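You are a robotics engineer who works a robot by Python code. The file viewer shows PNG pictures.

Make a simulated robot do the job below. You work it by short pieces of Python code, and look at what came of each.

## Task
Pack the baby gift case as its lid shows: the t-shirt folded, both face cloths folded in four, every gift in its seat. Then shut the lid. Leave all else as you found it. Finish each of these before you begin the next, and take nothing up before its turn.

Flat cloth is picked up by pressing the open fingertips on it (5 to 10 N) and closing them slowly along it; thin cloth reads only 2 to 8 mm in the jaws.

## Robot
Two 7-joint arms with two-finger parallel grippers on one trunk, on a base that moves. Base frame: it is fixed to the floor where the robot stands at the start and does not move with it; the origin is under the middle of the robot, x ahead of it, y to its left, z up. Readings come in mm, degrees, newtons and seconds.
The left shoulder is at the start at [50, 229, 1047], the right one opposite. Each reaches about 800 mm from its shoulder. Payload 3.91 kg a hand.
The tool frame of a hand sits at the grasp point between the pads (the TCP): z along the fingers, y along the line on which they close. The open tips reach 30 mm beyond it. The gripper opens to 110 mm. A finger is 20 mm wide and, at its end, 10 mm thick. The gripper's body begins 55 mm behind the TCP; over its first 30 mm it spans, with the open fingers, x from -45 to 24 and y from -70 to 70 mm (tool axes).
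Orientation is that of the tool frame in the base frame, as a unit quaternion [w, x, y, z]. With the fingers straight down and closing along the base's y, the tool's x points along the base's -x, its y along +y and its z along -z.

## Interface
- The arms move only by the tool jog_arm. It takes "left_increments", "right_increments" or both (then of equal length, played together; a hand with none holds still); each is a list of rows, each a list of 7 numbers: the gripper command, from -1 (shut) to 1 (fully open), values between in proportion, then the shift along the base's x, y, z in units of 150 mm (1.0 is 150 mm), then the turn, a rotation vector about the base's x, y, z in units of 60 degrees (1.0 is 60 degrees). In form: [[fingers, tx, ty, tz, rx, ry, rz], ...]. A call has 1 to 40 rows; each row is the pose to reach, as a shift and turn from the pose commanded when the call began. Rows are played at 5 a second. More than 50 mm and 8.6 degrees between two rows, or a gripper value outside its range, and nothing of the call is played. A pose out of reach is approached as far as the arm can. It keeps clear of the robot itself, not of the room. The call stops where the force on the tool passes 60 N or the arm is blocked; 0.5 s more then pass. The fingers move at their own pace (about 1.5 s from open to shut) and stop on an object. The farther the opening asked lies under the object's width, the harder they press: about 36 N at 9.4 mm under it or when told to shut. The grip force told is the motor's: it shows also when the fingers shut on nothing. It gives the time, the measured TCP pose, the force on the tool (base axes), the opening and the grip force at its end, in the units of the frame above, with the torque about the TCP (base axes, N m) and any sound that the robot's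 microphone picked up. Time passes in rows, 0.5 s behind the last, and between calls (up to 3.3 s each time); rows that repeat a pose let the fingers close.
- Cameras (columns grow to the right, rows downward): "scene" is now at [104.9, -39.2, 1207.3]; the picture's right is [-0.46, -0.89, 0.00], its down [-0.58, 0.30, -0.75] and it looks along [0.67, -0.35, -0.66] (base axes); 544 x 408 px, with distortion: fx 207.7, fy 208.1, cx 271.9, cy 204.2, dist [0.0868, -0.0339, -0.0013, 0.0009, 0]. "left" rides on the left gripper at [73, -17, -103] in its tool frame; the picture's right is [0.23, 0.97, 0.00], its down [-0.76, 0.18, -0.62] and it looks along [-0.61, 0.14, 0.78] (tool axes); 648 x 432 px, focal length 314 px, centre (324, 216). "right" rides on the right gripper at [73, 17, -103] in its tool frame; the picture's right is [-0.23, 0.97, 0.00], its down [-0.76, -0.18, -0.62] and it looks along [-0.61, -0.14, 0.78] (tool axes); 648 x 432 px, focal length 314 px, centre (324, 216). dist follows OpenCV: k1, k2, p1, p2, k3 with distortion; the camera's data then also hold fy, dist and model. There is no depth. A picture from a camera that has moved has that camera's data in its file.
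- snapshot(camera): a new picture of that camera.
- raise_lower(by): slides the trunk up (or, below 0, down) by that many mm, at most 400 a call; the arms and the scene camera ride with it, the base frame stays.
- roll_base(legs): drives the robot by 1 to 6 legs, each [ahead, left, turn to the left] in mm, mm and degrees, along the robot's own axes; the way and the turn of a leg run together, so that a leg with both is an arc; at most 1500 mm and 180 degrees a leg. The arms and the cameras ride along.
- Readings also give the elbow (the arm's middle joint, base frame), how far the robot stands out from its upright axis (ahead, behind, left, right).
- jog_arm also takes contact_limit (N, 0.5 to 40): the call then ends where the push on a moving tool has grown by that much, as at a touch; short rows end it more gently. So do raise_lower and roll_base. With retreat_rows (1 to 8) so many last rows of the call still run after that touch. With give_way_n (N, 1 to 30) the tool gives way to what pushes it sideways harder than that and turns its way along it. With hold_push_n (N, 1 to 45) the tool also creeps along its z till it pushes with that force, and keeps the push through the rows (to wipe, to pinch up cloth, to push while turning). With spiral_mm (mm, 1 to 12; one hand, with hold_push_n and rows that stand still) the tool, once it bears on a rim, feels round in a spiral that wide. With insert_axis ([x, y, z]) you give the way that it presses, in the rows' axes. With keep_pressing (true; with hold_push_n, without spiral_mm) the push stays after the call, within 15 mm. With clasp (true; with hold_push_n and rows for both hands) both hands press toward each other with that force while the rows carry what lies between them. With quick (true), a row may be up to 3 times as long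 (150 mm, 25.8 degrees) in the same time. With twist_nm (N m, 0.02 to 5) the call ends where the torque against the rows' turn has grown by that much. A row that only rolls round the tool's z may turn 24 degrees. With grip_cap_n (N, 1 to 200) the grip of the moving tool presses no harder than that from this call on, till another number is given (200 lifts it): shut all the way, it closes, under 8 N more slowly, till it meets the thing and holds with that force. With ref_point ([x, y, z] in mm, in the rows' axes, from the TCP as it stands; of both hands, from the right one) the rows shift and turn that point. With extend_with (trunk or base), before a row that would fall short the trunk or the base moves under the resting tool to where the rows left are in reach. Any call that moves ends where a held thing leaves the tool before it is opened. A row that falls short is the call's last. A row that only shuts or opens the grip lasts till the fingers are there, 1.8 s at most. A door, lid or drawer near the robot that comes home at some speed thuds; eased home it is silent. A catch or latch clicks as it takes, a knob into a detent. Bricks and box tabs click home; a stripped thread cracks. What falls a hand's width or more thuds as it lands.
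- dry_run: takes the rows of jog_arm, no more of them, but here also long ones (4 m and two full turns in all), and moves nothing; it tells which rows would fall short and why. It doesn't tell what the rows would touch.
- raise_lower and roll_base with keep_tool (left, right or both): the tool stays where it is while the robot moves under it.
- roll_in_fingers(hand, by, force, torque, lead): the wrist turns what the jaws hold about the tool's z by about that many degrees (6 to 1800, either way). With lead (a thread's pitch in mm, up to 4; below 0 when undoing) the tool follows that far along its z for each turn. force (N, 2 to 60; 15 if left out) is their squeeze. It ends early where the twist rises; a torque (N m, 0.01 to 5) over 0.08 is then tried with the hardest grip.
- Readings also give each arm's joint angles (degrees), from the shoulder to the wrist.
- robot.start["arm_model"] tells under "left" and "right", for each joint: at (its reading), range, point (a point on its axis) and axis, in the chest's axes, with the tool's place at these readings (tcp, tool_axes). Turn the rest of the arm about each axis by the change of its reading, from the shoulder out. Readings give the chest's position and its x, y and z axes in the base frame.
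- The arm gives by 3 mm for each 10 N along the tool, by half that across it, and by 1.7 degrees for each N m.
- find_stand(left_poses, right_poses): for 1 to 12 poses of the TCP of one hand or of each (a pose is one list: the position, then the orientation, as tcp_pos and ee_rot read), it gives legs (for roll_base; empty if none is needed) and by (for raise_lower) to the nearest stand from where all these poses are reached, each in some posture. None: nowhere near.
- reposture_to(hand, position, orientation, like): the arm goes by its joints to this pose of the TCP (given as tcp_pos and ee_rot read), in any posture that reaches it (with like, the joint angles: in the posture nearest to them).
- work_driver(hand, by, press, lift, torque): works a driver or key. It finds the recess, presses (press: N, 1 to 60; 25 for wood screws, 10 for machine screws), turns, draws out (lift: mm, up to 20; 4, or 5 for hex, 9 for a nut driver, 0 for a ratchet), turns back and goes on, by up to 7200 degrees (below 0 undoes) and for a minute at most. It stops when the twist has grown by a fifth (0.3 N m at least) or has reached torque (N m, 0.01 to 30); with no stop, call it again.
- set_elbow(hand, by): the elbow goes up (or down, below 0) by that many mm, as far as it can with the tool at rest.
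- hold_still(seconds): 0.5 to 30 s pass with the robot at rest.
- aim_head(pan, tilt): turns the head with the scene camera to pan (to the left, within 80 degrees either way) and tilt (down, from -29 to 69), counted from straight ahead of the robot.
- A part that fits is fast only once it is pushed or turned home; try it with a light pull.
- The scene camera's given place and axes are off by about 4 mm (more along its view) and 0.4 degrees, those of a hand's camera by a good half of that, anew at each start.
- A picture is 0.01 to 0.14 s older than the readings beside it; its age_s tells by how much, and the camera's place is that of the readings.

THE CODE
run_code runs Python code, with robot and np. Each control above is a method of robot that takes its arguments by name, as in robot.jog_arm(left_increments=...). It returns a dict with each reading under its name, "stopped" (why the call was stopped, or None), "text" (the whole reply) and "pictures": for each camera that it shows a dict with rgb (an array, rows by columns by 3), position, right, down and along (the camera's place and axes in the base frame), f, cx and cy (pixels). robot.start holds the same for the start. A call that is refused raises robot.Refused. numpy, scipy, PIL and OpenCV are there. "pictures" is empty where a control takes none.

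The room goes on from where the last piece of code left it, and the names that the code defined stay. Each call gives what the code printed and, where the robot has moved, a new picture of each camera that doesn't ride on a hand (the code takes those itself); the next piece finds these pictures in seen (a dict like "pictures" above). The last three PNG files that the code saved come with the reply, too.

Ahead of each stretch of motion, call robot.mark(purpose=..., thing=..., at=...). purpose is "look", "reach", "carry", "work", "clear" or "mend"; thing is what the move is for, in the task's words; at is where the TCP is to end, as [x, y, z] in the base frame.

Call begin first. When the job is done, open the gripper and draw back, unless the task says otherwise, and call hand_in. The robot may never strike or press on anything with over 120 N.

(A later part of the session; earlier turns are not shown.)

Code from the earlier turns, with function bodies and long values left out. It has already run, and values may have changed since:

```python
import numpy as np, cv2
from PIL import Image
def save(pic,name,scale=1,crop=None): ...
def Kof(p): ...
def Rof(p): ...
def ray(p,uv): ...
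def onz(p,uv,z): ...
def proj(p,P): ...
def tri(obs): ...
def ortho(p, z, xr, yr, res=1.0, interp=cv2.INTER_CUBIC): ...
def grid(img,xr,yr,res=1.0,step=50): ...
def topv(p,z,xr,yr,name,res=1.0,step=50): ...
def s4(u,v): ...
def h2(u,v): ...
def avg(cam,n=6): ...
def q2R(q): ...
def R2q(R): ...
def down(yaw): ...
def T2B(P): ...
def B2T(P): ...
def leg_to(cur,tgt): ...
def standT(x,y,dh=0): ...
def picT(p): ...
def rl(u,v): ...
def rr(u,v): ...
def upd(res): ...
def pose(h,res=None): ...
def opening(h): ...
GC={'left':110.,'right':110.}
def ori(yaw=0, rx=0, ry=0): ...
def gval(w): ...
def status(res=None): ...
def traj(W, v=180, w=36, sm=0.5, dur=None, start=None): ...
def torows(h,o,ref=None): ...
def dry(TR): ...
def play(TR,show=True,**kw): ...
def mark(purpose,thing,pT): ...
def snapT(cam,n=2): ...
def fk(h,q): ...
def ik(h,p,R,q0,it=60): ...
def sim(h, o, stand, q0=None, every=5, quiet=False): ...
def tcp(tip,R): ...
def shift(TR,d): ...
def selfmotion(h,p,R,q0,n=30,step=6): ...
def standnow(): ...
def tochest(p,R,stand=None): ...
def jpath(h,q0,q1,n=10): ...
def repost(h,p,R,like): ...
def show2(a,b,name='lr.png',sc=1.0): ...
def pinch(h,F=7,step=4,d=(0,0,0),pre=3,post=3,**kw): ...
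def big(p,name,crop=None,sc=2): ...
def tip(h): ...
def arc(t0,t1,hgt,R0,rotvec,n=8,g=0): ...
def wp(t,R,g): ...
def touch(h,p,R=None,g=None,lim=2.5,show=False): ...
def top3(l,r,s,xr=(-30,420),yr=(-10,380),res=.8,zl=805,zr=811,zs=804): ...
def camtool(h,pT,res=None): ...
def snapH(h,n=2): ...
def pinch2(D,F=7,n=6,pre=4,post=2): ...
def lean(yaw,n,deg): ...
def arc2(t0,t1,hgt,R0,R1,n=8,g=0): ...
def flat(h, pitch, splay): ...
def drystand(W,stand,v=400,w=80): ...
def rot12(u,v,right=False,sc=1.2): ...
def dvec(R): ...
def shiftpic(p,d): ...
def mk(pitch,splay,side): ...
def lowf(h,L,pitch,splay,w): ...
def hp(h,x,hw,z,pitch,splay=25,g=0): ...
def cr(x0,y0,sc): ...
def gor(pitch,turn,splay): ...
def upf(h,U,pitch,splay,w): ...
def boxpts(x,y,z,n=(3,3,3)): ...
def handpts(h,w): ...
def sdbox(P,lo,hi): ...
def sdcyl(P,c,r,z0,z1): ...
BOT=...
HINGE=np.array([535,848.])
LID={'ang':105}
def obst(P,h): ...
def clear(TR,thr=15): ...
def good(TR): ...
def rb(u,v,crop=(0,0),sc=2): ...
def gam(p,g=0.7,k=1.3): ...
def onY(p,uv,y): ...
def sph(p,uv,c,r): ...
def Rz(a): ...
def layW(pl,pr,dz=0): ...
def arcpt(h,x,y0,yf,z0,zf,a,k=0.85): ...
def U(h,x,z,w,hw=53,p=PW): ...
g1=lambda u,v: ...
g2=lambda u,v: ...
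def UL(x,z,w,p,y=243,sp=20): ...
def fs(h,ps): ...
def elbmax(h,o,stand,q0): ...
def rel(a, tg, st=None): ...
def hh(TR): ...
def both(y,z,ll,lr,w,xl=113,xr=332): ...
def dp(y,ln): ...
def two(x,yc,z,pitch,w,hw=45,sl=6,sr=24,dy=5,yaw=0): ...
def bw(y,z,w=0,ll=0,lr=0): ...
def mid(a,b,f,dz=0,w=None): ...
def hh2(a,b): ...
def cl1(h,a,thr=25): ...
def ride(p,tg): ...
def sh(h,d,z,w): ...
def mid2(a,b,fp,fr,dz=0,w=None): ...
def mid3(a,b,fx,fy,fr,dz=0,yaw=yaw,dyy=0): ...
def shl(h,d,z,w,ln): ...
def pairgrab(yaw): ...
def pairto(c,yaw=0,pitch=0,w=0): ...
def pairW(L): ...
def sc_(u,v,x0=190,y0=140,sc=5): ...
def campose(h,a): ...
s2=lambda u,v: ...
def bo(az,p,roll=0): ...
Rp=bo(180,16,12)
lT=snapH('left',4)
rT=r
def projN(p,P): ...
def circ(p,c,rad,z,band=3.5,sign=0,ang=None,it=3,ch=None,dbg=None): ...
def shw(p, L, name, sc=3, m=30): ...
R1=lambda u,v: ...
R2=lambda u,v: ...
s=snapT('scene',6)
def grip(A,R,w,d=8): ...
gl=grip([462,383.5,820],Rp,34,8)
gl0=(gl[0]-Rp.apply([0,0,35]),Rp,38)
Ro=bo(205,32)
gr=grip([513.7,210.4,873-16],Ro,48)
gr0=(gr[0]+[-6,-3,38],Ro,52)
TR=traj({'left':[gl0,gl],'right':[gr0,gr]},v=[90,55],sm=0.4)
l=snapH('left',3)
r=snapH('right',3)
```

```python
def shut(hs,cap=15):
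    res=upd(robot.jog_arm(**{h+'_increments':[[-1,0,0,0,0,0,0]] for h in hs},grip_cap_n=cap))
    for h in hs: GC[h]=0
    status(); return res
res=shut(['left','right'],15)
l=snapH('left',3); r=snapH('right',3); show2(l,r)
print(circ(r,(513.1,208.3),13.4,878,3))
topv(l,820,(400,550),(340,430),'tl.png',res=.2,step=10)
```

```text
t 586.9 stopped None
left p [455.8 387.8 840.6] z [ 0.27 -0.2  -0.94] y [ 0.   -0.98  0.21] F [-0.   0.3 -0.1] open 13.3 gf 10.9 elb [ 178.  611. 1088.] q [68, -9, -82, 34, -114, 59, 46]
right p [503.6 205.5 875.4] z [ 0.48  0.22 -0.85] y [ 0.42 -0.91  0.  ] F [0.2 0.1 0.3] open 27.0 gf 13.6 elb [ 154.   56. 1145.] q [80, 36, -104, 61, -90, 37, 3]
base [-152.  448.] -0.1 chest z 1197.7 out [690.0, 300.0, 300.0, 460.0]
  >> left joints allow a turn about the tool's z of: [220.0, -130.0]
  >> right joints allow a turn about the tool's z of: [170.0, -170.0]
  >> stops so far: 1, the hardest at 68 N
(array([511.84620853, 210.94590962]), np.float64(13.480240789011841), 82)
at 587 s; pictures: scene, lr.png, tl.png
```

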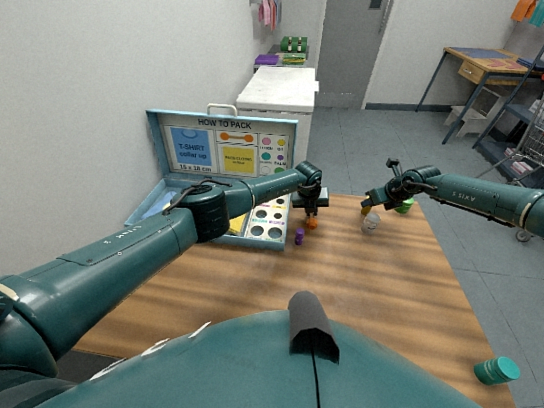

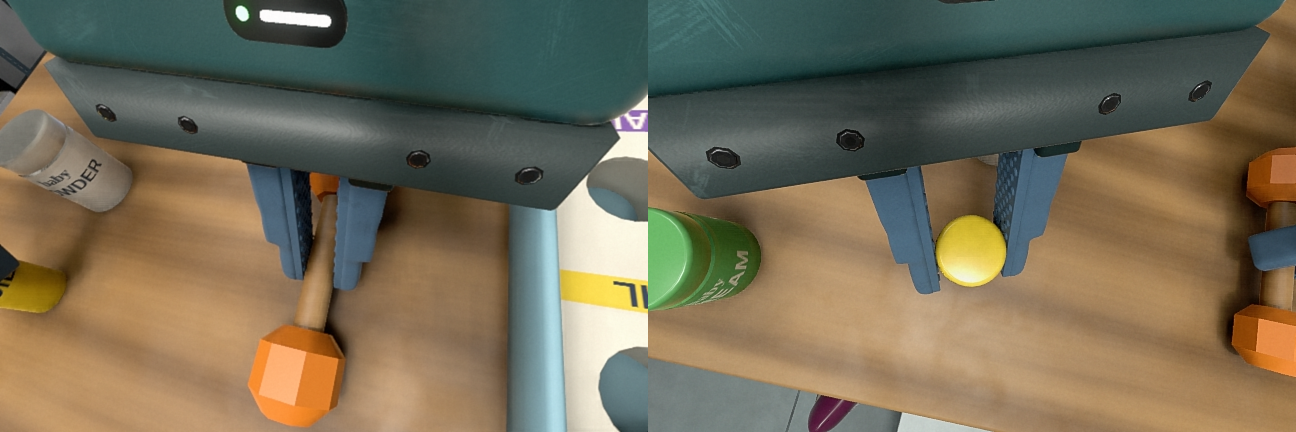

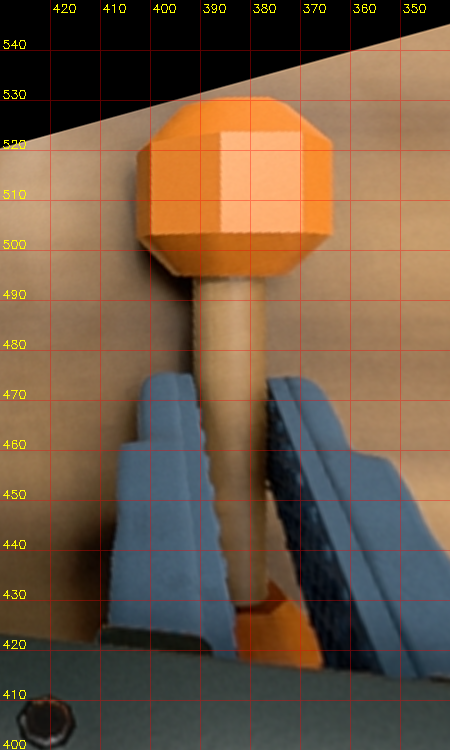

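```python
HELD={}
def hold(h,C): p,R=pose(h); HELD[h]=(R.inv().apply(np.array(C,float)-p),R)
def put(h,C,yaw=0,w=0):
    o,R0=HELD[h]; R=Rz(yaw)*R0; return (np.array(C,float)-R.apply(o),R,w)
def held(h): p,R=pose(h); return p+R.apply(HELD[h][0])
hold('left',[462.3,383.7,820]); hold('right',[511.85,210.95,878])
BOT.pop('rat1'); BOT.pop('rat2'); BOT.pop('yellow')
W={'left':[put('left',[462,384,870]),put('left',[462,440,915],18),put('left',[480,600,915],68),put('left',[504,671,885],90),put('left',[505,671,868],90)],
   'right':[put('right',[512,211,925]),put('right',[508,235,955],3),put('right',[498,310,960],10),put('right',[492,350,958],14),put('right',[491,355,958],14)]}
TR=traj(W,v=[100,140,170,130,60],w=40,sm=0.5)
print(good(TR)); clear(TR,25); hh(TR)
ql=sim('left',TR['left'],standnow(),every=5)
a=put('left',[506,671.5,825],90); sim('left',[a],standnow(),q0=ql); print(cl1('left',(a[0],a[1],20)))
```

```text
dry 19 rows: every row is in reach
True
clear left 19 {('fing', 'table'): (7.7, 1), ('body', 'case'): (19.9, 1), ('fing', 'case'): (16.1, 19)}
clear right 19 {('body', 'white'): (24.7, 1)}
hand-hand 66
left 0 [456. 388. 845.] q [68, -8, -82, 35, -115, 59, 47] err 0.0 0.0 elb [ 179.  615. 1089.] wr [ 404.  425. 1024.]
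left 5 [455. 432. 924.] q [75, 4, -81, 57, -118, 71, 70] err 0.0 0.0 elb [ 196.  679. 1118.] wr [ 395.  455. 1103.]
left 10 [468. 548. 936.] q [75, 15, -80, 64, -124, 81, 104] err 0.0 0.0 elb [ 191.  739. 1123.] wr [ 406.  529. 1114.]
left 15 [496. 654. 907.] q [74, 15, -78, 47, -126, 82, 121] err 0.0 0.0 elb [ 189.  739. 1118.] wr [ 456.  604. 1086.]
left 18 [501. 665. 889.] q [73, 13, -78, 40, -127, 80, 121] err 0.0 0.0 elb [ 190.  728. 1112.] wr [ 464.  612. 1067.]
left 0 [502. 665. 846.] q [70, 9, -79, 31, -127, 74, 119] err 0.1 0.0 elb [ 188.  706. 1096.] wr [ 464.  613. 1024.]
{('fing', 'table'): 10.1, ('fing', 'case'): -2.1}
at 587 s; pictures: scene
```

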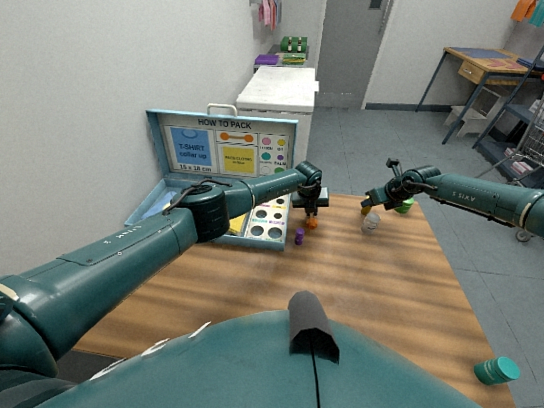

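```python
mark('carry','rattle',TR['left'][-1][0])
res=play(TR)
l=snapH('left',3); r=snapH('right',3); show2(l,r)
print(held('left'),held('right'),circ(r,held('right')[:2],13.4,held('right')[2],3))
ims=[grid(ortho(l,z,(455,560),(590,770),.25),(455,560),(590,770),.25,10) for z in (820,held('left')[2])]
Image.fromarray(np.vstack(ims)).save('tl.png'); print(l['position'])
```

```text
t 591.2 stopped None
left p [500.9 664.8 888.3] z [ 0.2   0.28 -0.94] y [ 0.98 -0.    0.2 ] F [ 0.1  0.1 -0.2] open 13.0 gf 14.6 elb [ 189.  728. 1113.] q [73, 13, -78, 40, -127, 80, 121]
right p [484.8 347.2 955.3] z [ 0.41  0.34 -0.85] y [ 0.63 -0.78 -0.  ] F [ 0.5 -0.3 -0.4] open 27.0 gf 13.3 elb [ 181.   98. 1183.] q [88, 27, -102, 70, -90, 45, 6]
base [-152.  448.] -0.1 chest z 1197.9 out [700.0, 300.0, 350.0, 420.0]
  >> left joints allow a turn about the tool's z of: [290.0, -50.0]
  >> right joints allow a turn about the tool's z of: [160.0, -170.0]
  >> stops so far: 1, the hardest at 68 N
[504.96860601 671.34821203 867.72536101] [491.51563154 354.39469759 957.94041194] (array([491.5540022 , 354.77049767]), np.float64(13.356199185365691), 69)
[ 458.32409192  707.65114701 1004.82095205]
at 591 s; pictures: scene, lr.png, tl.png
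```

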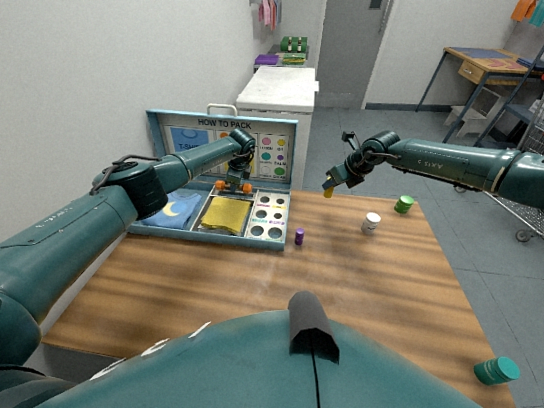

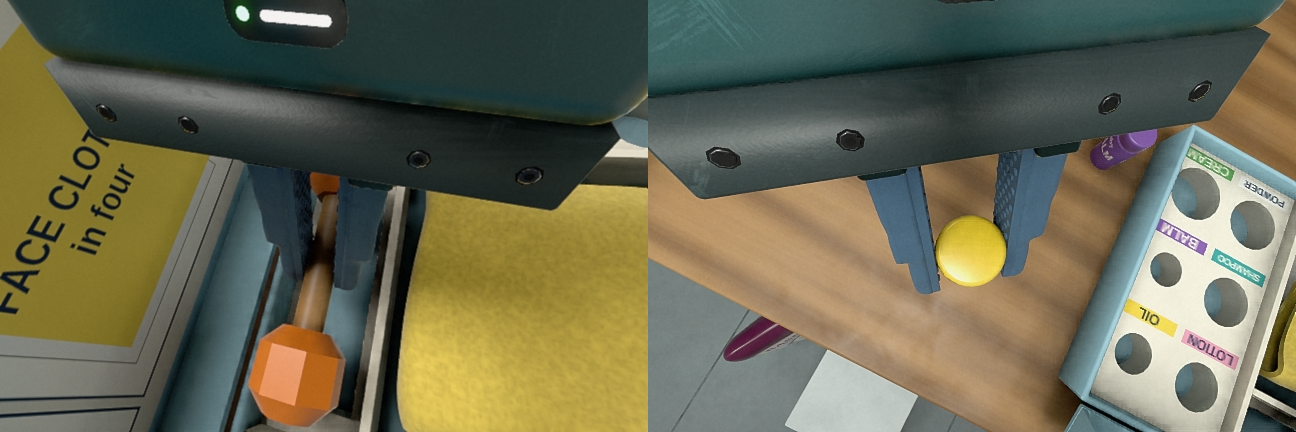

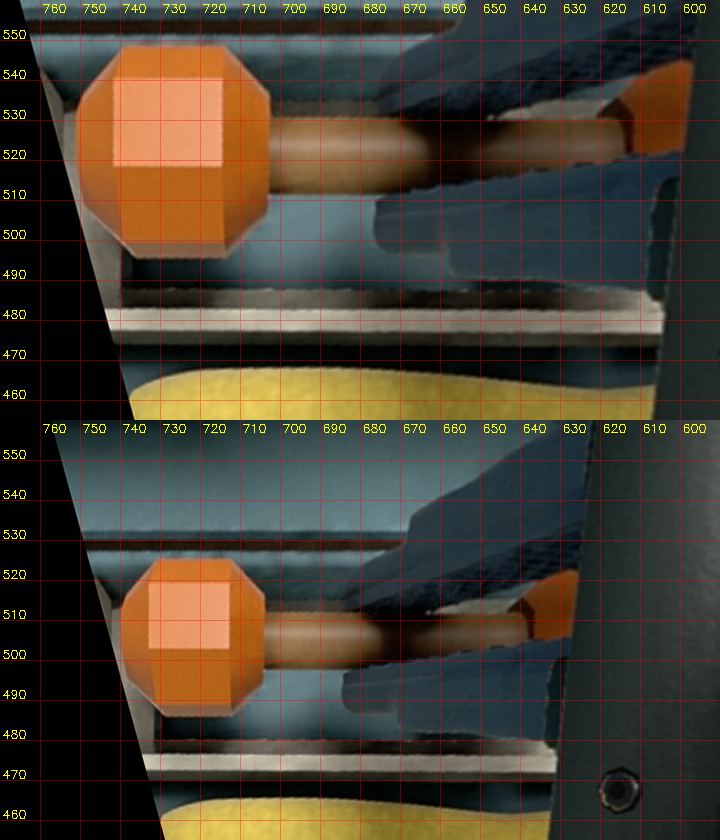

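```python
TR=traj({'left':[put('left',[507,670.3,848],90)]},v=60,sm=0.2)
mark('carry','rattle',put('left',[507,670.3,828],90)[0])
TR=traj({'left':[put('left',[507,670.3,850],90),put('left',[507,670.3,828],90)]},v=[25,22],sm=0.2)
res=play(TR,contact_limit=4); print(held('left'))
l=snapH('left',3); big(l,'bl.png',(170,150,470,432),3)
```

```text
t 593.6 stopped None
left p [503.  663.9 848.6] z [ 0.2   0.28 -0.94] y [0.98 0.   0.21] F [-0.2  0.8  0. ] open 13.0 gf 14.3 elb [ 188.  702. 1098.] q [70, 8, -79, 30, -127, 74, 119]
right p [484.8 347.2 955.3] z [ 0.41  0.33 -0.85] y [ 0.63 -0.78 -0.  ] F [ 0.4 -0.1 -0.3] open 27.0 gf 14.0 elb [ 181.   98. 1183.] q [88, 27, -102, 70, -90, 45, 6]
base [-152.  448.] -0.1 chest z 1197.9 out [700.0, 300.0, 320.0, 420.0]
  >> left joints allow a turn about the tool's z of: [290.0, -50.0]
  >> stops so far: 1, the hardest at 68 N
[507.0938667  670.39463886 828.01310062]
at 594 s; pictures: scene, bl.png
```

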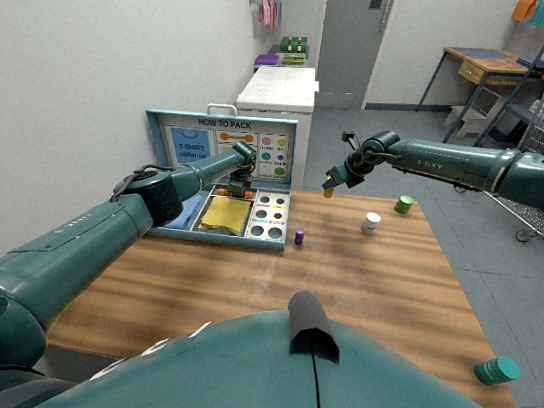

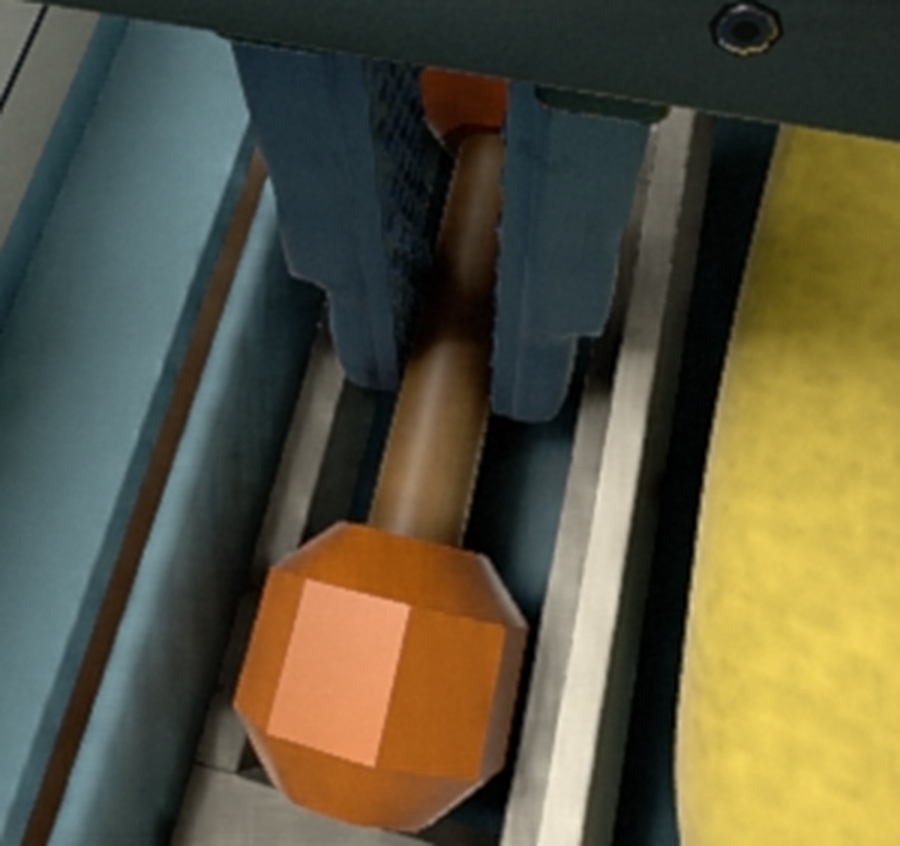

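```python
HP={'cream':((1196,193),22.5),'powder':((1252,226),20.5),'balm':((1166,270),13.7),'shampoo':((1226,303),19.3),'oil':((1133,354),15),'lotion':((1196,388),17.8)}
rH=r
for z in (838.5,):
    H0={}
    for k,(uv,rd) in HP.items():
        c,r_,n=circ(rH,onz(rH,R2(*uv),z)[:2],rd,z,4,1); H0[k]=(c,r_); print(z,k,c.round(2),round(r_,2),n)
shw(rH,[(c,r_,838.5) for c,r_ in H0.values()],'h.png',3)
print(rH['position'])
```

```text
838.5 cream [349.1  516.74] 22.88 75
838.5 powder [348.46 575.15] 21.57 80
838.5 balm [421.54 516.89] 14.01 87
838.5 shampoo [421.23 575.65] 20.11 82
838.5 oil [494.35 517.28] 15.52 90
838.5 lotion [494.36 576.  ] 18.68 87
[ 500.10347541  341.99411025 1077.97435651]
at 594 s; pictures: h.png
```

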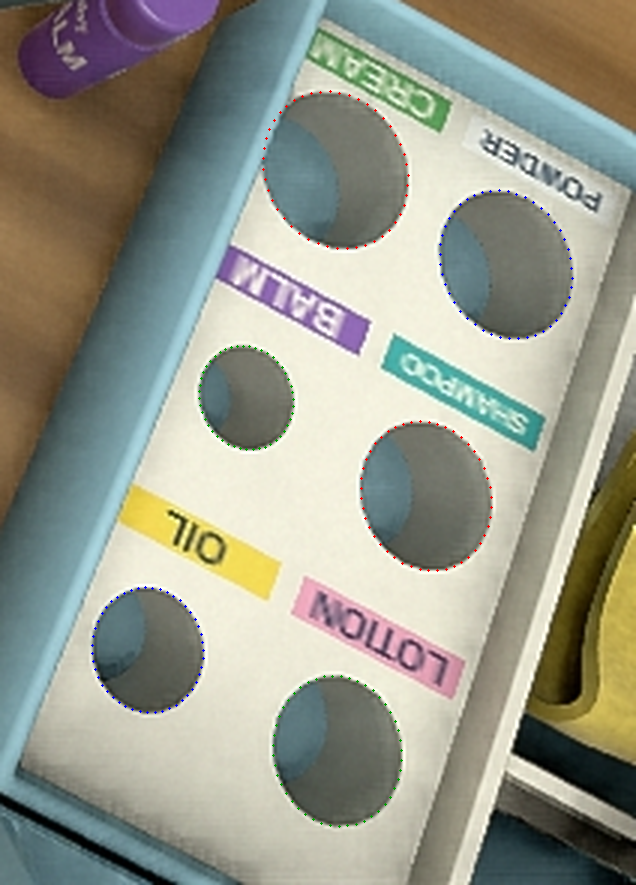

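```python
Rk=bo(112,32)
pk=grip([85,408,800.5+70+32],Rk,58)
a=put('left',[508,670.3,826],90); b=put('left',[509,670.3,826],90,19); c=put('left',[507,671,880],90,20)
m1=wp([440,690,935],bo(250,20),30); m2=wp([270,600,950],bo(180,22),45); m3=wp([140,460,935],bo(128,30),55)
r0=held('right')
W={'left':[a,b,c,m1,m2,m3,pk],'right':[put('right',r0,14),put('right',r0,14),put('right',r0,14),put('right',[492,390,958],16),put('right',[494,480,955],22),put('right',[494.3,515,942],23),put('right',[494.3,517.3,925],23)]}
TR=traj(W,v=[30,30,80,160,190,190,120],w=42,sm=0.4,dur=[0.2,0.6,0,0,0,0,0])
TR['left']=[(p,R,(0 if w<14 else w)) for p,R,w in TR['left']]
print([round(x[2]) for x in TR['left']])
print(dry(TR)['text']); clear(TR,20); hh(TR)
ql=sim('left',TR['left'],standnow(),every=5)
g=grip([85,408,855],Rk,50); q=sim('left',[g],standnow(),q0=ql)
```

```text
[0, 0, 0, 0, 17, 19, 20, 20, 22, 25, 28, 31, 33, 34, 36, 38, 40, 41, 43, 45, 46, 48, 50, 51, 53, 54, 55, 56, 57, 58, 58]
dry 31 rows: every row is in reach
every row is in reach
clear left 31 {('fing', 'table'): (13.1, 3), ('fing', 'case'): (-3.0, 6)}
clear right 31 {}
hand-hand 97
left 0 [503. 664. 848.] q [70, 8, -79, 30, -127, 74, 119] err 0.0 0.0 elb [ 189.  703. 1098.] wr [ 466.  611. 1027.]
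left 5 [504. 664. 861.] q [71, 10, -79, 33, -127, 75, 119] err 0.2 0.0 elb [ 190.  709. 1103.] wr [ 467.  612. 1040.]
left 10 [448. 676. 951.] q [77, 25, -79, 65, -122, 95, 112] err 0.0 0.0 elb [ 178.  792. 1135.] wr [ 423.  618. 1129.]
left 15 [343. 638. 971.] q [76, 40, -81, 106, -121, 95, 96] err 0.0 0.0 elb [ 138.  863. 1140.] wr [ 285.  601. 1148.]
left 20 [240. 581. 975.] q [75, 46, -84, 131, -124, 87, 77] err 0.0 0.0 elb [ 116.  889. 1140.] wr [ 166.  592. 1150.]
left 25 [140. 481. 961.] q [72, 36, -93, 143, -135, 78, 60] err 0.1 0.0 elb [ 144.  844. 1114.] wr [  78.  551. 1127.]
left 30 [ 81. 419. 921.] q [66, 25, -102, 139, -145, 72, 52] err 0.1 0.0 elb [ 159.  789. 1078.] wr [  43.  512. 1082.]
left 0 [ 81. 419. 874.] q [61, 26, -107, 134, -153, 67, 50] err 0.1 0.0 elb [ 146.  794. 1055.] wr [  43.  512. 1035.]
at 594 s; pictures: scene
```

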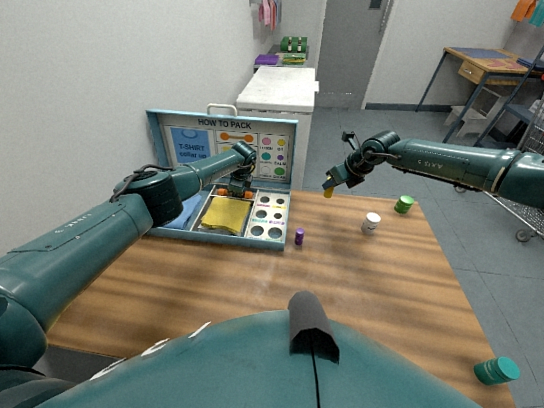

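```python
def cat(*T):
    out={}
    for t in T:
        n=len(next(iter(t.values())))
        for h in t: out.setdefault(h,[]).extend(t[h])
    return out
m3=wp([160,450,938],bo(128,30),55)
rp=(*pose('right'),0)
T0={'left':[a,(b[0],b[1],19),(b[0],b[1],19),(b[0],b[1],19)],'right':[rp]*4}
W={'left':[c,m1,m2,m3,pk],'right':[put('right',r0,14),put('right',[492,390,958],16),put('right',[494,480,955],22),put('right',[494.3,515,942],23),put('right',[494.3,517.3,925],23)]}
T1=traj(W,v=[80,160,190,190,120],w=42,sm=0.4,start={'left':b,'right':rp})
TR=cat(T0,T1)
assert good(TR); clear(TR,20); hh(TR)
mark('carry','baby oil',TR['right'][-1][0])
res=play(TR)
l=snapH('left',3); r=snapH('right',3); show2(l,r)
s=snapT('scene',4); save(s,'s.png',8,(190,160,320,255))
```

```text
dry 31 rows: every row is in reach
clear left 31 {('fing', 'table'): (11.2, 4), ('fing', 'case'): (-3.5, 2)}
clear right 31 {}
hand-hand 98
t 600.2 stopped None
left p [ 80.6 418.  922. ] z [ 0.19 -0.49 -0.85] y [-0.93 -0.37  0.  ] F [-0.   0.2 -0.2] open 56.1 gf 0.0 elb [ 159.  789. 1076.] q [66, 24, -101, 139, -144, 72, 51]
right p [488.  509.8 922.3] z [ 0.36  0.39 -0.85] y [ 0.74 -0.67  0.01] F [ 0.4 -0.1 -0.3] open 27.0 gf 13.2 elb [ 201.  241. 1148.] q [82, 0, -99, 45, -88, 46, -3]
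base [-152.  448.] -0.1 chest z 1197.1 out [680.0, 300.0, 400.0, 300.0]
  >> left joints allow a turn about the tool's z of: [290.0, -170.0]
  >> right joints allow a turn about the tool's z of: [170.0, -160.0]
  >> stops so far: 1, the hardest at 68 N
at 600 s; pictures: scene, lr.png, s.png
```

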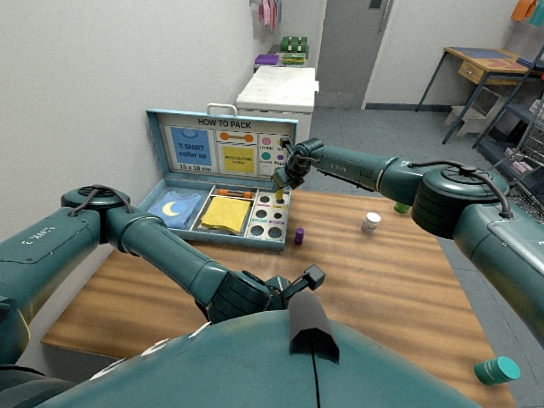

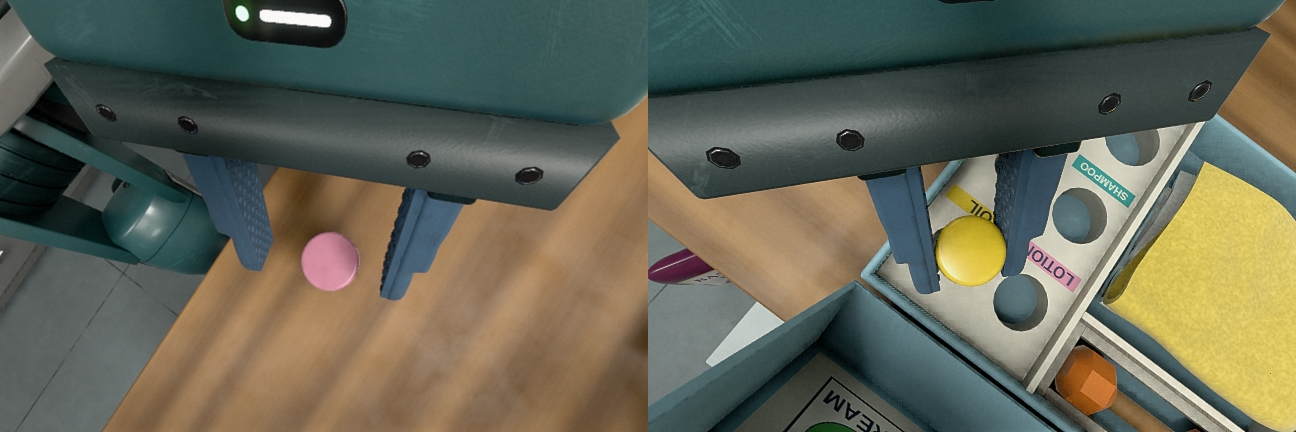

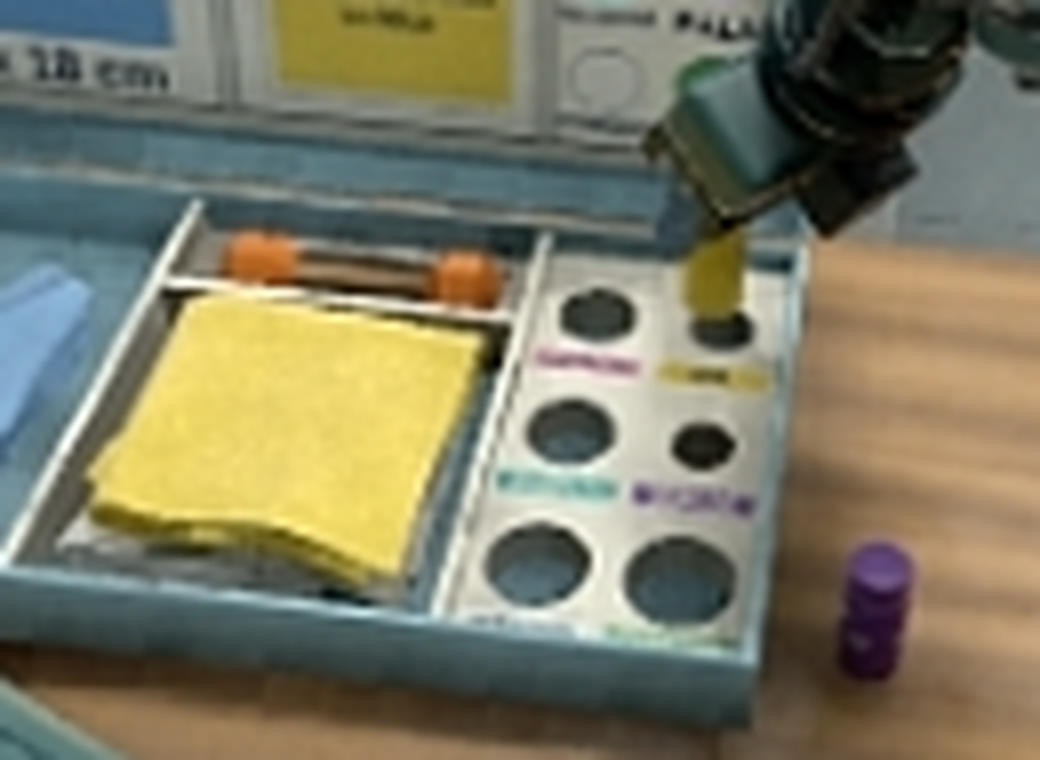

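```python
def simfit(P,Q):
    # similarity P->Q (2D)
    P=np.array([complex(*a) for a in P]); Q=np.array([complex(*a) for a in Q])
    A=np.c_[P,np.ones(len(P))]; k=np.linalg.lstsq(A,Q,rcond=None)[0]
    return k,np.abs(A@k-Q)
def holes(p,names,z,off=(0,0),band=6):
    F={}
    for k in names:
        c,r_,n=circ(p,H0[k][0]+off,H0[k][1]*0.98,z,band,1); F[k]=(c,r_); print(k,c.round(2),round(r_,2),n,'d',(c-H0[k][0]).round(1),round(r_/H0[k][1],3))
    k,e=simfit([H0[n][0] for n in F],[F[n][0] for n in F]); print('scale',round(abs(k[0]),4),'rot',round(np.degrees(np.angle(k[0])),2),'res',e.round(2))
    out={}
    for n in H0: q=k[0]*complex(*H0[n][0])+k[1]; out[n]=np.array([q.real,q.imag])
    shw(p,[(F[n][0],F[n][1],z) for n in F],'h.png',3)
    return out
HH=holes(r,['lotion','shampoo','powder'],838.5,(0,-4))
print({k:v.round(1) for k,v in HH.items()}); print('cam',r['position'])
hb=held('right'); print('held',hb,circ(r,hb[:2],13.4,hb[2],3))
for z in (866,871,876): print('pink',z,circ(l,onz(l,R1(330,261),z)[:2],16.5,z,3))
print(l['position'])
```

```text
lotion [494.   571.43] 18.33 84 d [-0.4 -4.6] 0.982
shampoo [421.67 571.45] 19.82 89 d [ 0.4 -4.2] 0.985
powder [349.34 571.25] 21.46 51 d [ 0.9 -3.9] 0.995
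scale 0.9915 rot -0.26 res [0.06 0.12 0.06]
{'cream': array([349.8, 513.3]), 'powder': array([349.4, 571.3]), 'balm': array([421.6, 513.2]), 'shampoo': array([421.6, 571.4]), 'oil': array([493.8, 513.2]), 'lotion': array([494.1, 571.4])}
cam [ 503.60320968  508.19546818 1045.23678271]
held [493.4069857  518.01599801 924.88973587] (array([493.74706699, 518.00653345]), np.float64(13.585426248084218), 70)
pink 866 (array([ 85.55695539, 404.67379867]), np.float64(16.948702852030387), 72)
pink 871 (array([ 85.94665713, 405.02887581]), np.float64(16.50259935531961), 72)
pink 876 (array([ 86.33437012, 405.34707502]), np.float64(16.04126242742824), 72)
[ 100.05215027  416.84787354 1051.53183621]
at 600 s; pictures: h.png
```

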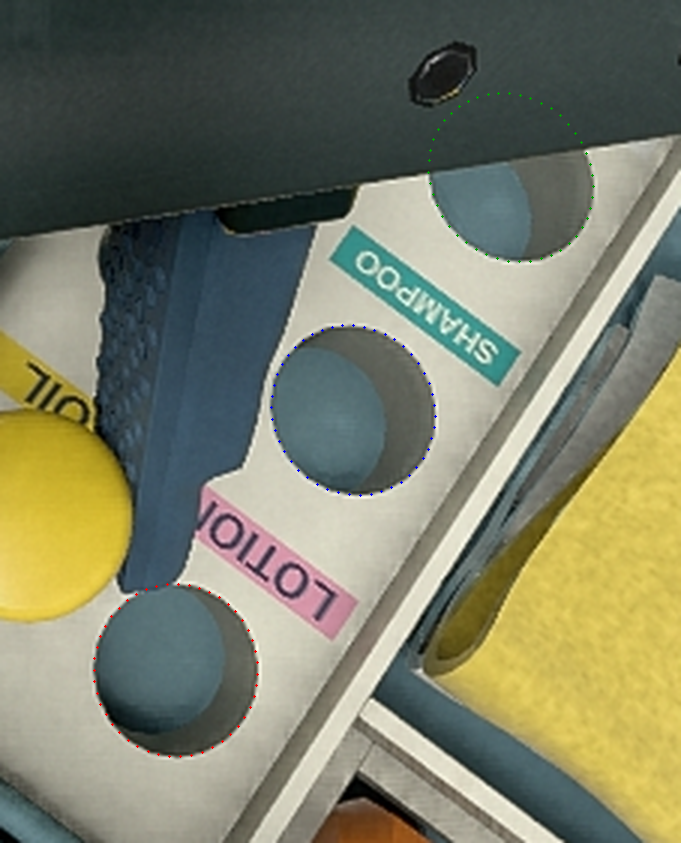

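```python
lp0=l
def mv(h,d,w=None): p,R=pose(h); return (p+np.array(d,float),R,GC[h] if w is None else w)
g=grip([85.9,405,856],Rk,52)
d=np.array([0.1,-4.5,0])
W={'right':[mv('right',d+[0,0,-6]),mv('right',d+[0,0,-46])],'left':[mid((*pose('left'),58),g,.15),g]}
TR=traj(W,v=[25,24],sm=0.2)
mark('carry','baby oil',TR['right'][-1][0])
res=play(TR,contact_limit=4); print(held('right'))
l=snapH('left',3); r=snapH('right',3); show2(l,r)
for z in (866,871,876): print('pink',z,circ(l,(85.9,405),16.5,z,3))
```

```text
t 603.0 stopped stopped in row 11 (right hand): the force on the tool changed by as much as was asked; the commanded pose now lies on the row's line, as far along as the tool got
left p [ 81.4 416.  877.9] z [ 0.2  -0.49 -0.85] y [-0.93 -0.37  0.  ] F [-0.2  0.6 -0.3] open 53.0 gf 0.0 elb [ 147.  791. 1055.] q [62, 25, -106, 134, -151, 67, 50]
right p [488.2 504.8 880.1] z [ 0.36  0.39 -0.85] y [ 0.74 -0.67  0.01] F [ 0.5 -0.3  0.6] open 27.0 gf 13.6 elb [ 196.  249. 1124.] q [77, -2, -99, 40, -88, 42, -7]
base [-152.  448.] -0.1 chest z 1197.6 out [680.0, 300.0, 410.0, 300.0]
  >> left joints allow a turn about the tool's z of: [280.0, -170.0]
  >> right joints allow a turn about the tool's z of: [180.0, -160.0]
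  >> stops so far: 1, the hardest at 68 N
  >> stopped in row 11 (right hand): the force on the tool changed by as much as was asked; the commanded pose now lies on the row's line, as far along as the tool got
[493.66836676 513.00352921 882.70789751]
pink 866 (array([ 85.81583676, 404.58336911]), np.float64(17.167991076105412), 84)
pink 871 (array([ 86.35428492, 404.95014173]), np.float64(16.557011577874675), 84)
pink 876 (array([ 86.89751241, 405.31802301]), np.float64(15.95184412394642), 85)
at 603 s; pictures: scene, lr.png
```

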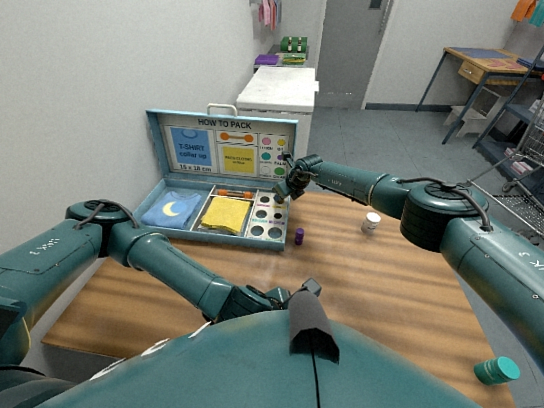

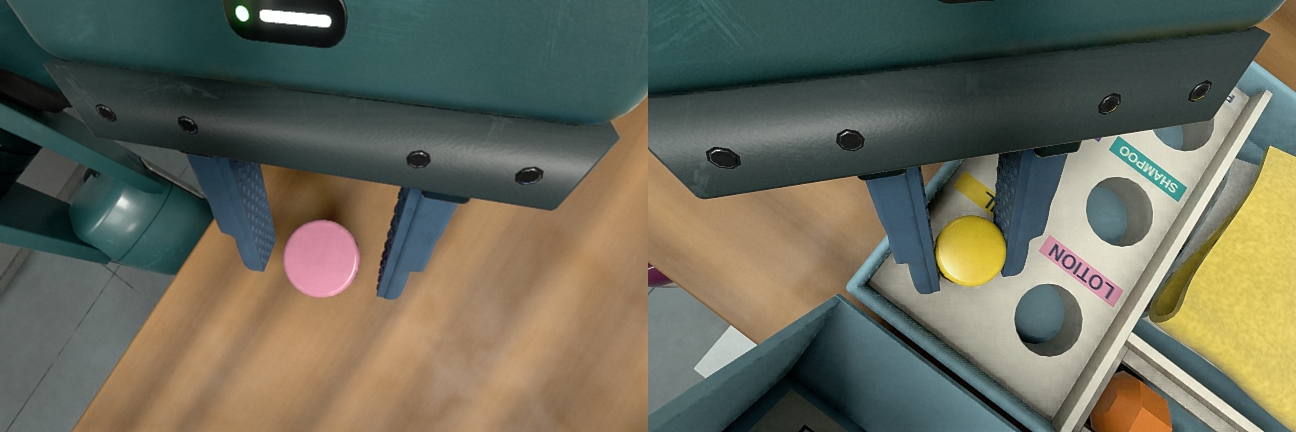

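```python
def grips(D,cap=15):
    res=upd(robot.jog_arm(**{h+'_increments':[[gval(w),0,0,0,0,0,0]] for h,w in D.items()},grip_cap_n=cap))
    for h,w in D.items(): GC[h]=w
    status(); return res
mark('clear','baby oil',pose('right')[0])
res=grips({'left':0,'right':36})
l=snapH('left',3); r=snapH('right',3); show2(l,r)
c,r_,n=circ(l,(86.4,405),16.4,872,3); print(c,r_,n)
hold('left',[c[0],c[1],872])
print(circ(r,(493.7,513.2),13.4,882.7,3))
HH2=holes(r,['lotion','shampoo','powder'],838.5,(0,-4))
```

```text
t 604.6 stopped None
left p [ 81.5 416.8 878.3] z [ 0.19 -0.49 -0.85] y [-0.93 -0.37  0.  ] F [-0.2  0.4  0. ] open 32.5 gf 12.3 elb [ 146.  792. 1055.] q [62, 25, -106, 134, -151, 67, 50]
right p [488.3 504.8 880.2] z [ 0.35  0.39 -0.85] y [ 0.75 -0.66  0.01] F [ 0.6 -0.4  0.1] open 36.0 gf 0.1 elb [ 196.  249. 1124.] q [77, -2, -99, 40, -88, 43, -8]
base [-152.  448.] -0.1 chest z 1197.6 out [680.0, 300.0, 410.0, 300.0]
  >> left joints allow a turn about the tool's z of: [280.0, -170.0]
  >> right joints allow a turn about the tool's z of: [180.0, -160.0]
  >> stops so far: 1, the hardest at 68 N
[ 86.64819066 405.04674475] 16.34841917080707 73
(array([494.58610023, 512.5164967 ]), np.float64(13.54990145124646), 79)
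lotion [494.68 571.14] 18.45 90 d [ 0.3 -4.9] 0.988
shampoo [422.16 571.16] 19.92 90 d [ 0.9 -4.5] 0.99
powder [349.6  571.06] 21.57 41 d [ 1.1 -4.1] 1.0
scale 0.9944 rot -0.3 res [0.06 0.13 0.06]
at 605 s; pictures: scene, lr.png, h.png
```

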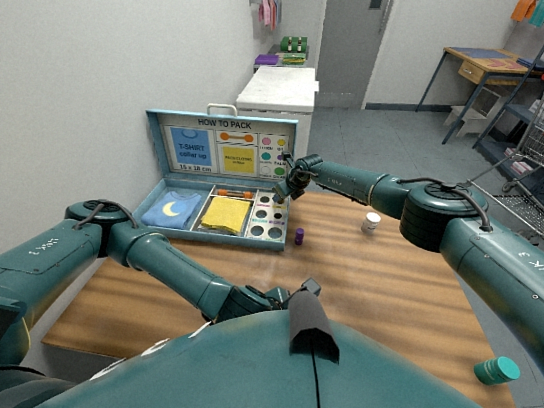

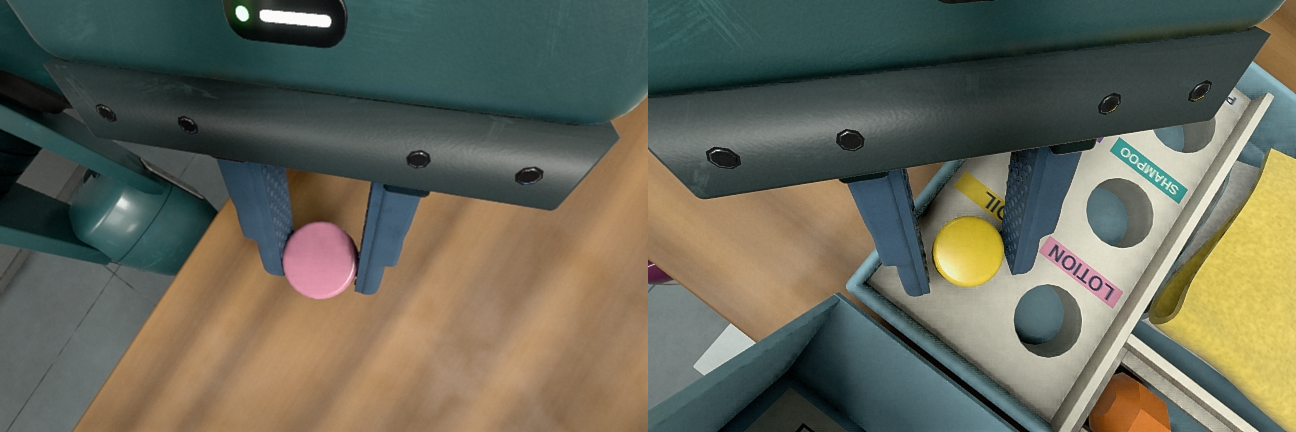

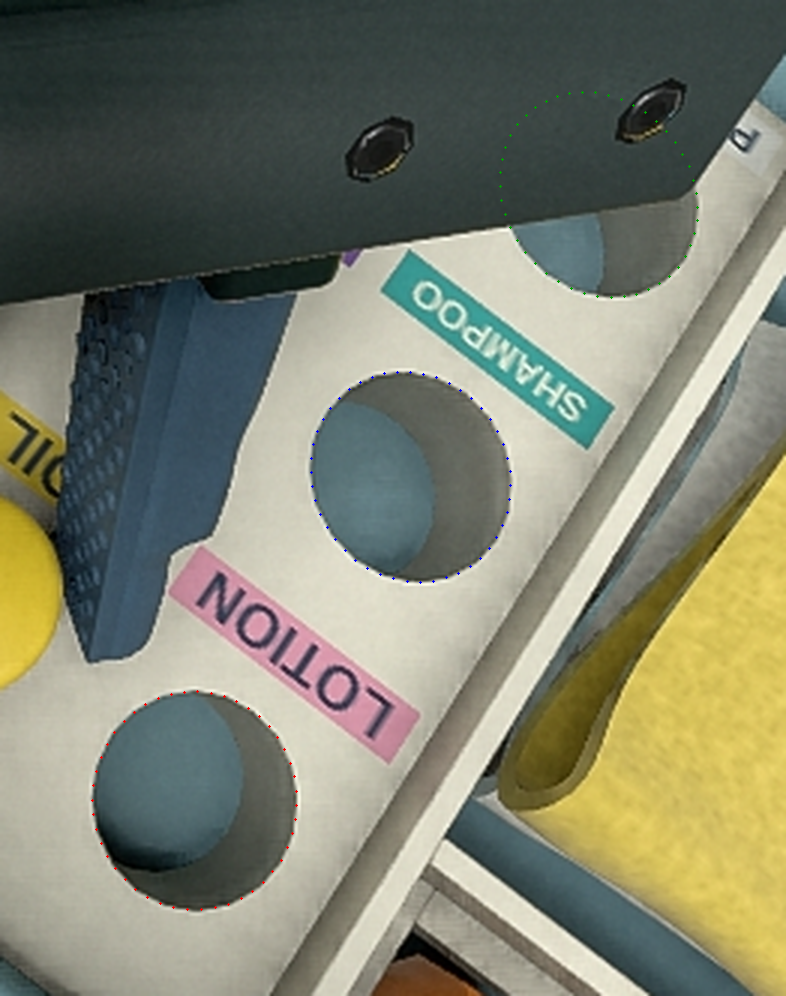

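```python
FR={'left':np.array([0,0,0.]),'right':np.array([2.5,13,6.5])}
SEAT={}
def obst(P,h):
    P=P-FR[h]; o={}
    o['table']=sdbox(P,(0,10,780),(590,988,800.5)); o['wall']=993-P[:,1]
    ws=[((304,465,800),(310,961,848)),((531,465,800),(537,961,848)),((304,465,800),(537,471.5,848)),((304,955,800),(537,961,848)),((304,754,800),(537,760,841)),((304,585,800),(537,590,841)),((475,585,800),(481,760,841)),((304,465,800),(537,590,832))]
    o['case']=np.min([sdbox(P,a,b) for a,b in ws],0)
    o['cloths']=sdbox(P,(320,603,800),(468,745,856))
    if LID['ang'] is not None:
        a=np.radians(LID['ang']); e1=np.array([-np.cos(a),np.sin(a)]); e2=np.array([np.sin(a),np.cos(a)])
        d=P[:,[0,2]]-HINGE; Q=np.c_[d@e1,P[:,1],d@e2]
        ls=[((0,465,42),(234,962,47)),((229,465,0),(234,962,47)),((0,465,0),(234,472,47)),((0,956,0),(234,962,47)),((234,668,12),(270,760,28))]
        o['lid']=np.min([sdbox(Q,a,b) for a,b in ls],0)
    for k,(c,r_,hh_) in BOT.items(): o[k]=sdcyl(P,np.array(c),r_,800,800.5+hh_)
    return o
print(HINGE,LID)
HL={k:v-FR['right'][:2] for k,v in HH.items()}
BOT.pop('pink'); BOT['oil']=(HL['oil'],13.7,76); BOT['green']=((546,76),22,56); BOT['white']=((430,208),20,68); BOT['purple']=((343,424),13,62)
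Rg=bo(215,32); pg_=grip([540,84,862+45],Rg,68)
lh=HL['lotion']; print(lh)
W={'left':[put('left',[88,406,905]),put('left',[130,425,950],3),put('left',[300,500,968],13),put('left',[455,550,962],21),put('left',[lh[0],lh[1],938],23),put('left',[lh[0],lh[1],919],23)],
   'right':[mv('right',[-4,-4,32],38),mv('right',[-8,-40,58],44),wp([490,350,945],bo(224,32),54),wp([515,190,935],bo(218,32),64),mid(wp([515,190,935],bo(218,32),64),pg_,.7,5),pg_]}
TR=traj(W,v=[90,150,200,190,110,60],w=42,sm=0.5)
print(dry(TR)['text']); clear(TR,20); hh(TR)
ql=sim('left',TR['left'],standnow(),every=5); qr=sim('right',TR['right'],standnow(),every=6)
sim('right',[grip([548,86,850],Rg,60)],standnow(),q0=qr); sim('left',[put('left',[lh[0],lh[1],876],23)],standnow(),q0=ql)
a=put('left',[lh[0],lh[1],876.5],23,42); print(cl1('left',a))
```

```text
[535. 848.] {'ang': 105}
[491.56153295 558.4416902 ]
dry 22 rows: every row is in reach
every row is in reach
clear left 22 {}
clear right 22 {('fing', 'case'): (4.8, 1), ('fing', 'lid'): (17.9, 1), ('fing', 'oil'): (1.4, 3)}
hand-hand 125
left 0 [ 82. 417. 882.] q [62, 25, -105, 135, -151, 68, 50] err 0.0 0.0 elb [ 148.  792. 1057.] wr [  45.  510. 1044.]
left 5 [152. 449. 958.] q [74, 34, -94, 136, -129, 66, 43] err 0.0 0.0 elb [ 153.  836. 1124.] wr [ 108.  539. 1119.]
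left 10 [331. 522. 973.] q [80, 42, -90, 109, -107, 55, 17] err 0.0 0.0 elb [ 136.  870. 1157.] wr [ 271.  603. 1134.]
left 15 [464. 563. 956.] q [80, 32, -88, 75, -96, 53, -3] err 0.4 0.0 elb [ 164.  826. 1149.] wr [ 395.  636. 1118.]
left 20 [482. 567. 927.] q [77, 29, -88, 67, -95, 50, -8] err 0.0 0.0 elb [ 169.  810. 1134.] wr [ 412.  639. 1088.]
left 21 [482. 567. 925.] q [77, 29, -88, 67, -95, 50, -8] err 0.0 0.0 elb [ 169.  810. 1133.] wr [ 412.  639. 1087.]
right 0 [488. 504. 884.] q [77, -1, -99, 40, -88, 43, -7] err 0.0 0.0 elb [ 196.  247. 1126.] wr [ 420.  430. 1045.]
right 6 [480. 418. 950.] q [86, 18, -100, 64, -89, 46, 0] err 0.0 0.0 elb [ 195.  144. 1171.] wr [ 410.  345. 1111.]
right 12 [496. 225. 963.] q [85, 39, -96, 67, -81, 49, -16] err 0.0 0.0 elb [ 147.   41. 1175.] wr [ 418.  161. 1124.]
right 18 [526.  95. 935.] q [79, 37, -89, 39, -70, 54, -42] err 0.0 0.0 elb [ 148.   47. 1150.] wr [ 444.   37. 1096.]
right 21 [530.  77. 926.] q [78, 35, -88, 31, -68, 56, -48] err 0.1 0.0 elb [ 155.   60. 1143.] wr [ 448.   20. 1087.]
right 0 [538.  79. 869.] q [73, 22, -84, 8, -62, 55, -63] err 4.5 1.0 elb [ 176.  121. 1113.] wr [ 449.   25. 1030.]
left 0 [482. 567. 882.] q [73, 27, -88, 63, -95, 46, -10] err 0.0 0.0 elb [ 168.  800. 1113.] wr [ 412.  639. 1044.]
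{('fing', 'case'): 10.9, ('fing', 'oil'): 17.5}
at 605 s; pictures: scene
```

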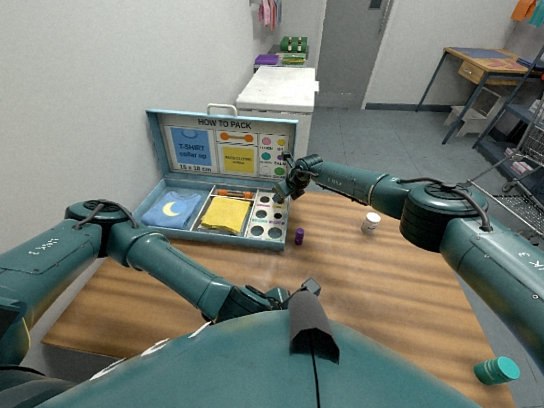

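```python
Rg=bo(186,32); pg_=grip([542,85,862+42],Rg,68)
m=wp([515,190,935],bo(198,32),64)
W['right']=[mv('right',[-4,-4,42],38),mv('right',[-8,-30,64],42),wp([490,350,945],bo(214,32),54),m,mid(m,pg_,.7,5),pg_]
TR=traj(W,v=[90,150,200,190,110,60],w=42,sm=0.5)
assert good(TR); clear(TR,20); hh(TR)
qr=sim('right',TR['right'],standnow(),quiet=True); sim('right',[grip([548,86,850],Rg,60)],standnow(),q0=qr)
```

```text
dry 23 rows: every row is in reach
clear left 23 {}
clear right 23 {('fing', 'case'): (4.9, 1), ('fing', 'lid'): (17.9, 1), ('fing', 'oil'): (2.8, 1)}
hand-hand 115
right 0 [536.  85. 869.] q [76, 34, -100, 41, -85, 38, 1] err 0.3 0.0 elb [ 153.   62. 1131.] wr [ 436.   74. 1030.]
at 605 s; pictures: scene
```

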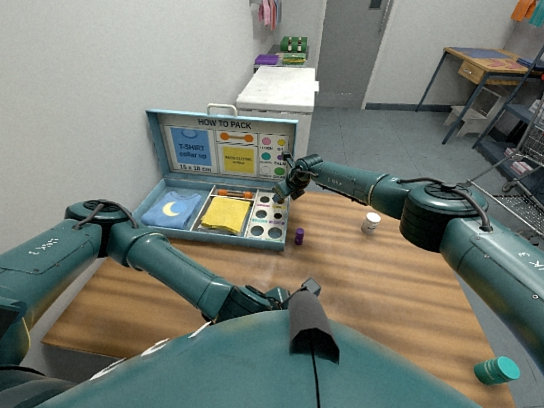

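```python
mark('carry','baby lotion',TR['left'][-1][0])
res=play(TR)
l=snapH('left',3); r=snapH('right',3); show2(l,r)
HLn=holes(l,['balm','shampoo','cream','powder'],832,(-2.5,-17))
hb=held('left'); print({k:v.round(1) for k,v in HLn.items()}); print('held',hb,circ(l,hb[:2],16.4,hb[2],3),l['position'])
s=snapT('scene',4); save(s,'s.png',8,(190,160,320,255))
```

```text
t 609.5 stopped None
left p [482.3 567.4 925.3] z [ 0.37 -0.38 -0.85] y [-0.71 -0.71  0.  ] F [ 0.1  0.3 -0.7] open 32.5 gf 12.2 elb [ 168.  809. 1130.] q [76, 29, -86, 67, -96, 51, -8]
right p [530.   83.2 922.4] z [ 0.52  0.06 -0.85] y [ 0.11 -0.99 -0.  ] F [0.5 0.2 0.4] open 67.9 gf 0.1 elb [ 143.   36. 1162.] q [83, 40, -101, 52, -89, 43, 7]
base [-152.  448.] -0.1 chest z 1197.6 out [710.0, 300.0, 430.0, 480.0]
  >> left joints allow a turn about the tool's z of: [160.0, -180.0]
  >> right joints allow a turn about the tool's z of: [160.0, -180.0]
  >> stops so far: 1, the hardest at 68 N
balm [422.64 499.23] 13.52 90 d [  1.1 -17.7] 0.965
shampoo [424.94 557.53] 17.13 35 d [  3.7 -18.1] 0.852
cream [350.78 499.47] 22.56 46 d [  1.7 -17.3] 0.986
powder [348.49 561.14] 21.9 26 d [  0. -14.] 1.015
scale 1.0225 rot -1.25 res [0.89 1.36 1.64 1.93]
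{'cream': array([349.3, 500.1]), 'powder': array([349.9, 559.9]), 'balm': array([423.3, 498.7]), 'shampoo': array([424.3, 558.7]), 'oil': array([497.8, 497.4]), 'lotion': array([499.1, 557.5])}
held [491.65130203 558.5269623  918.99995715] (array([491.58874166, 558.29499098]), np.float64(16.026768460924615), 58) [ 500.89901475  574.42709035 1055.0309837 ]
at 610 s; pictures: scene, lr.png, h.png, s.png
```

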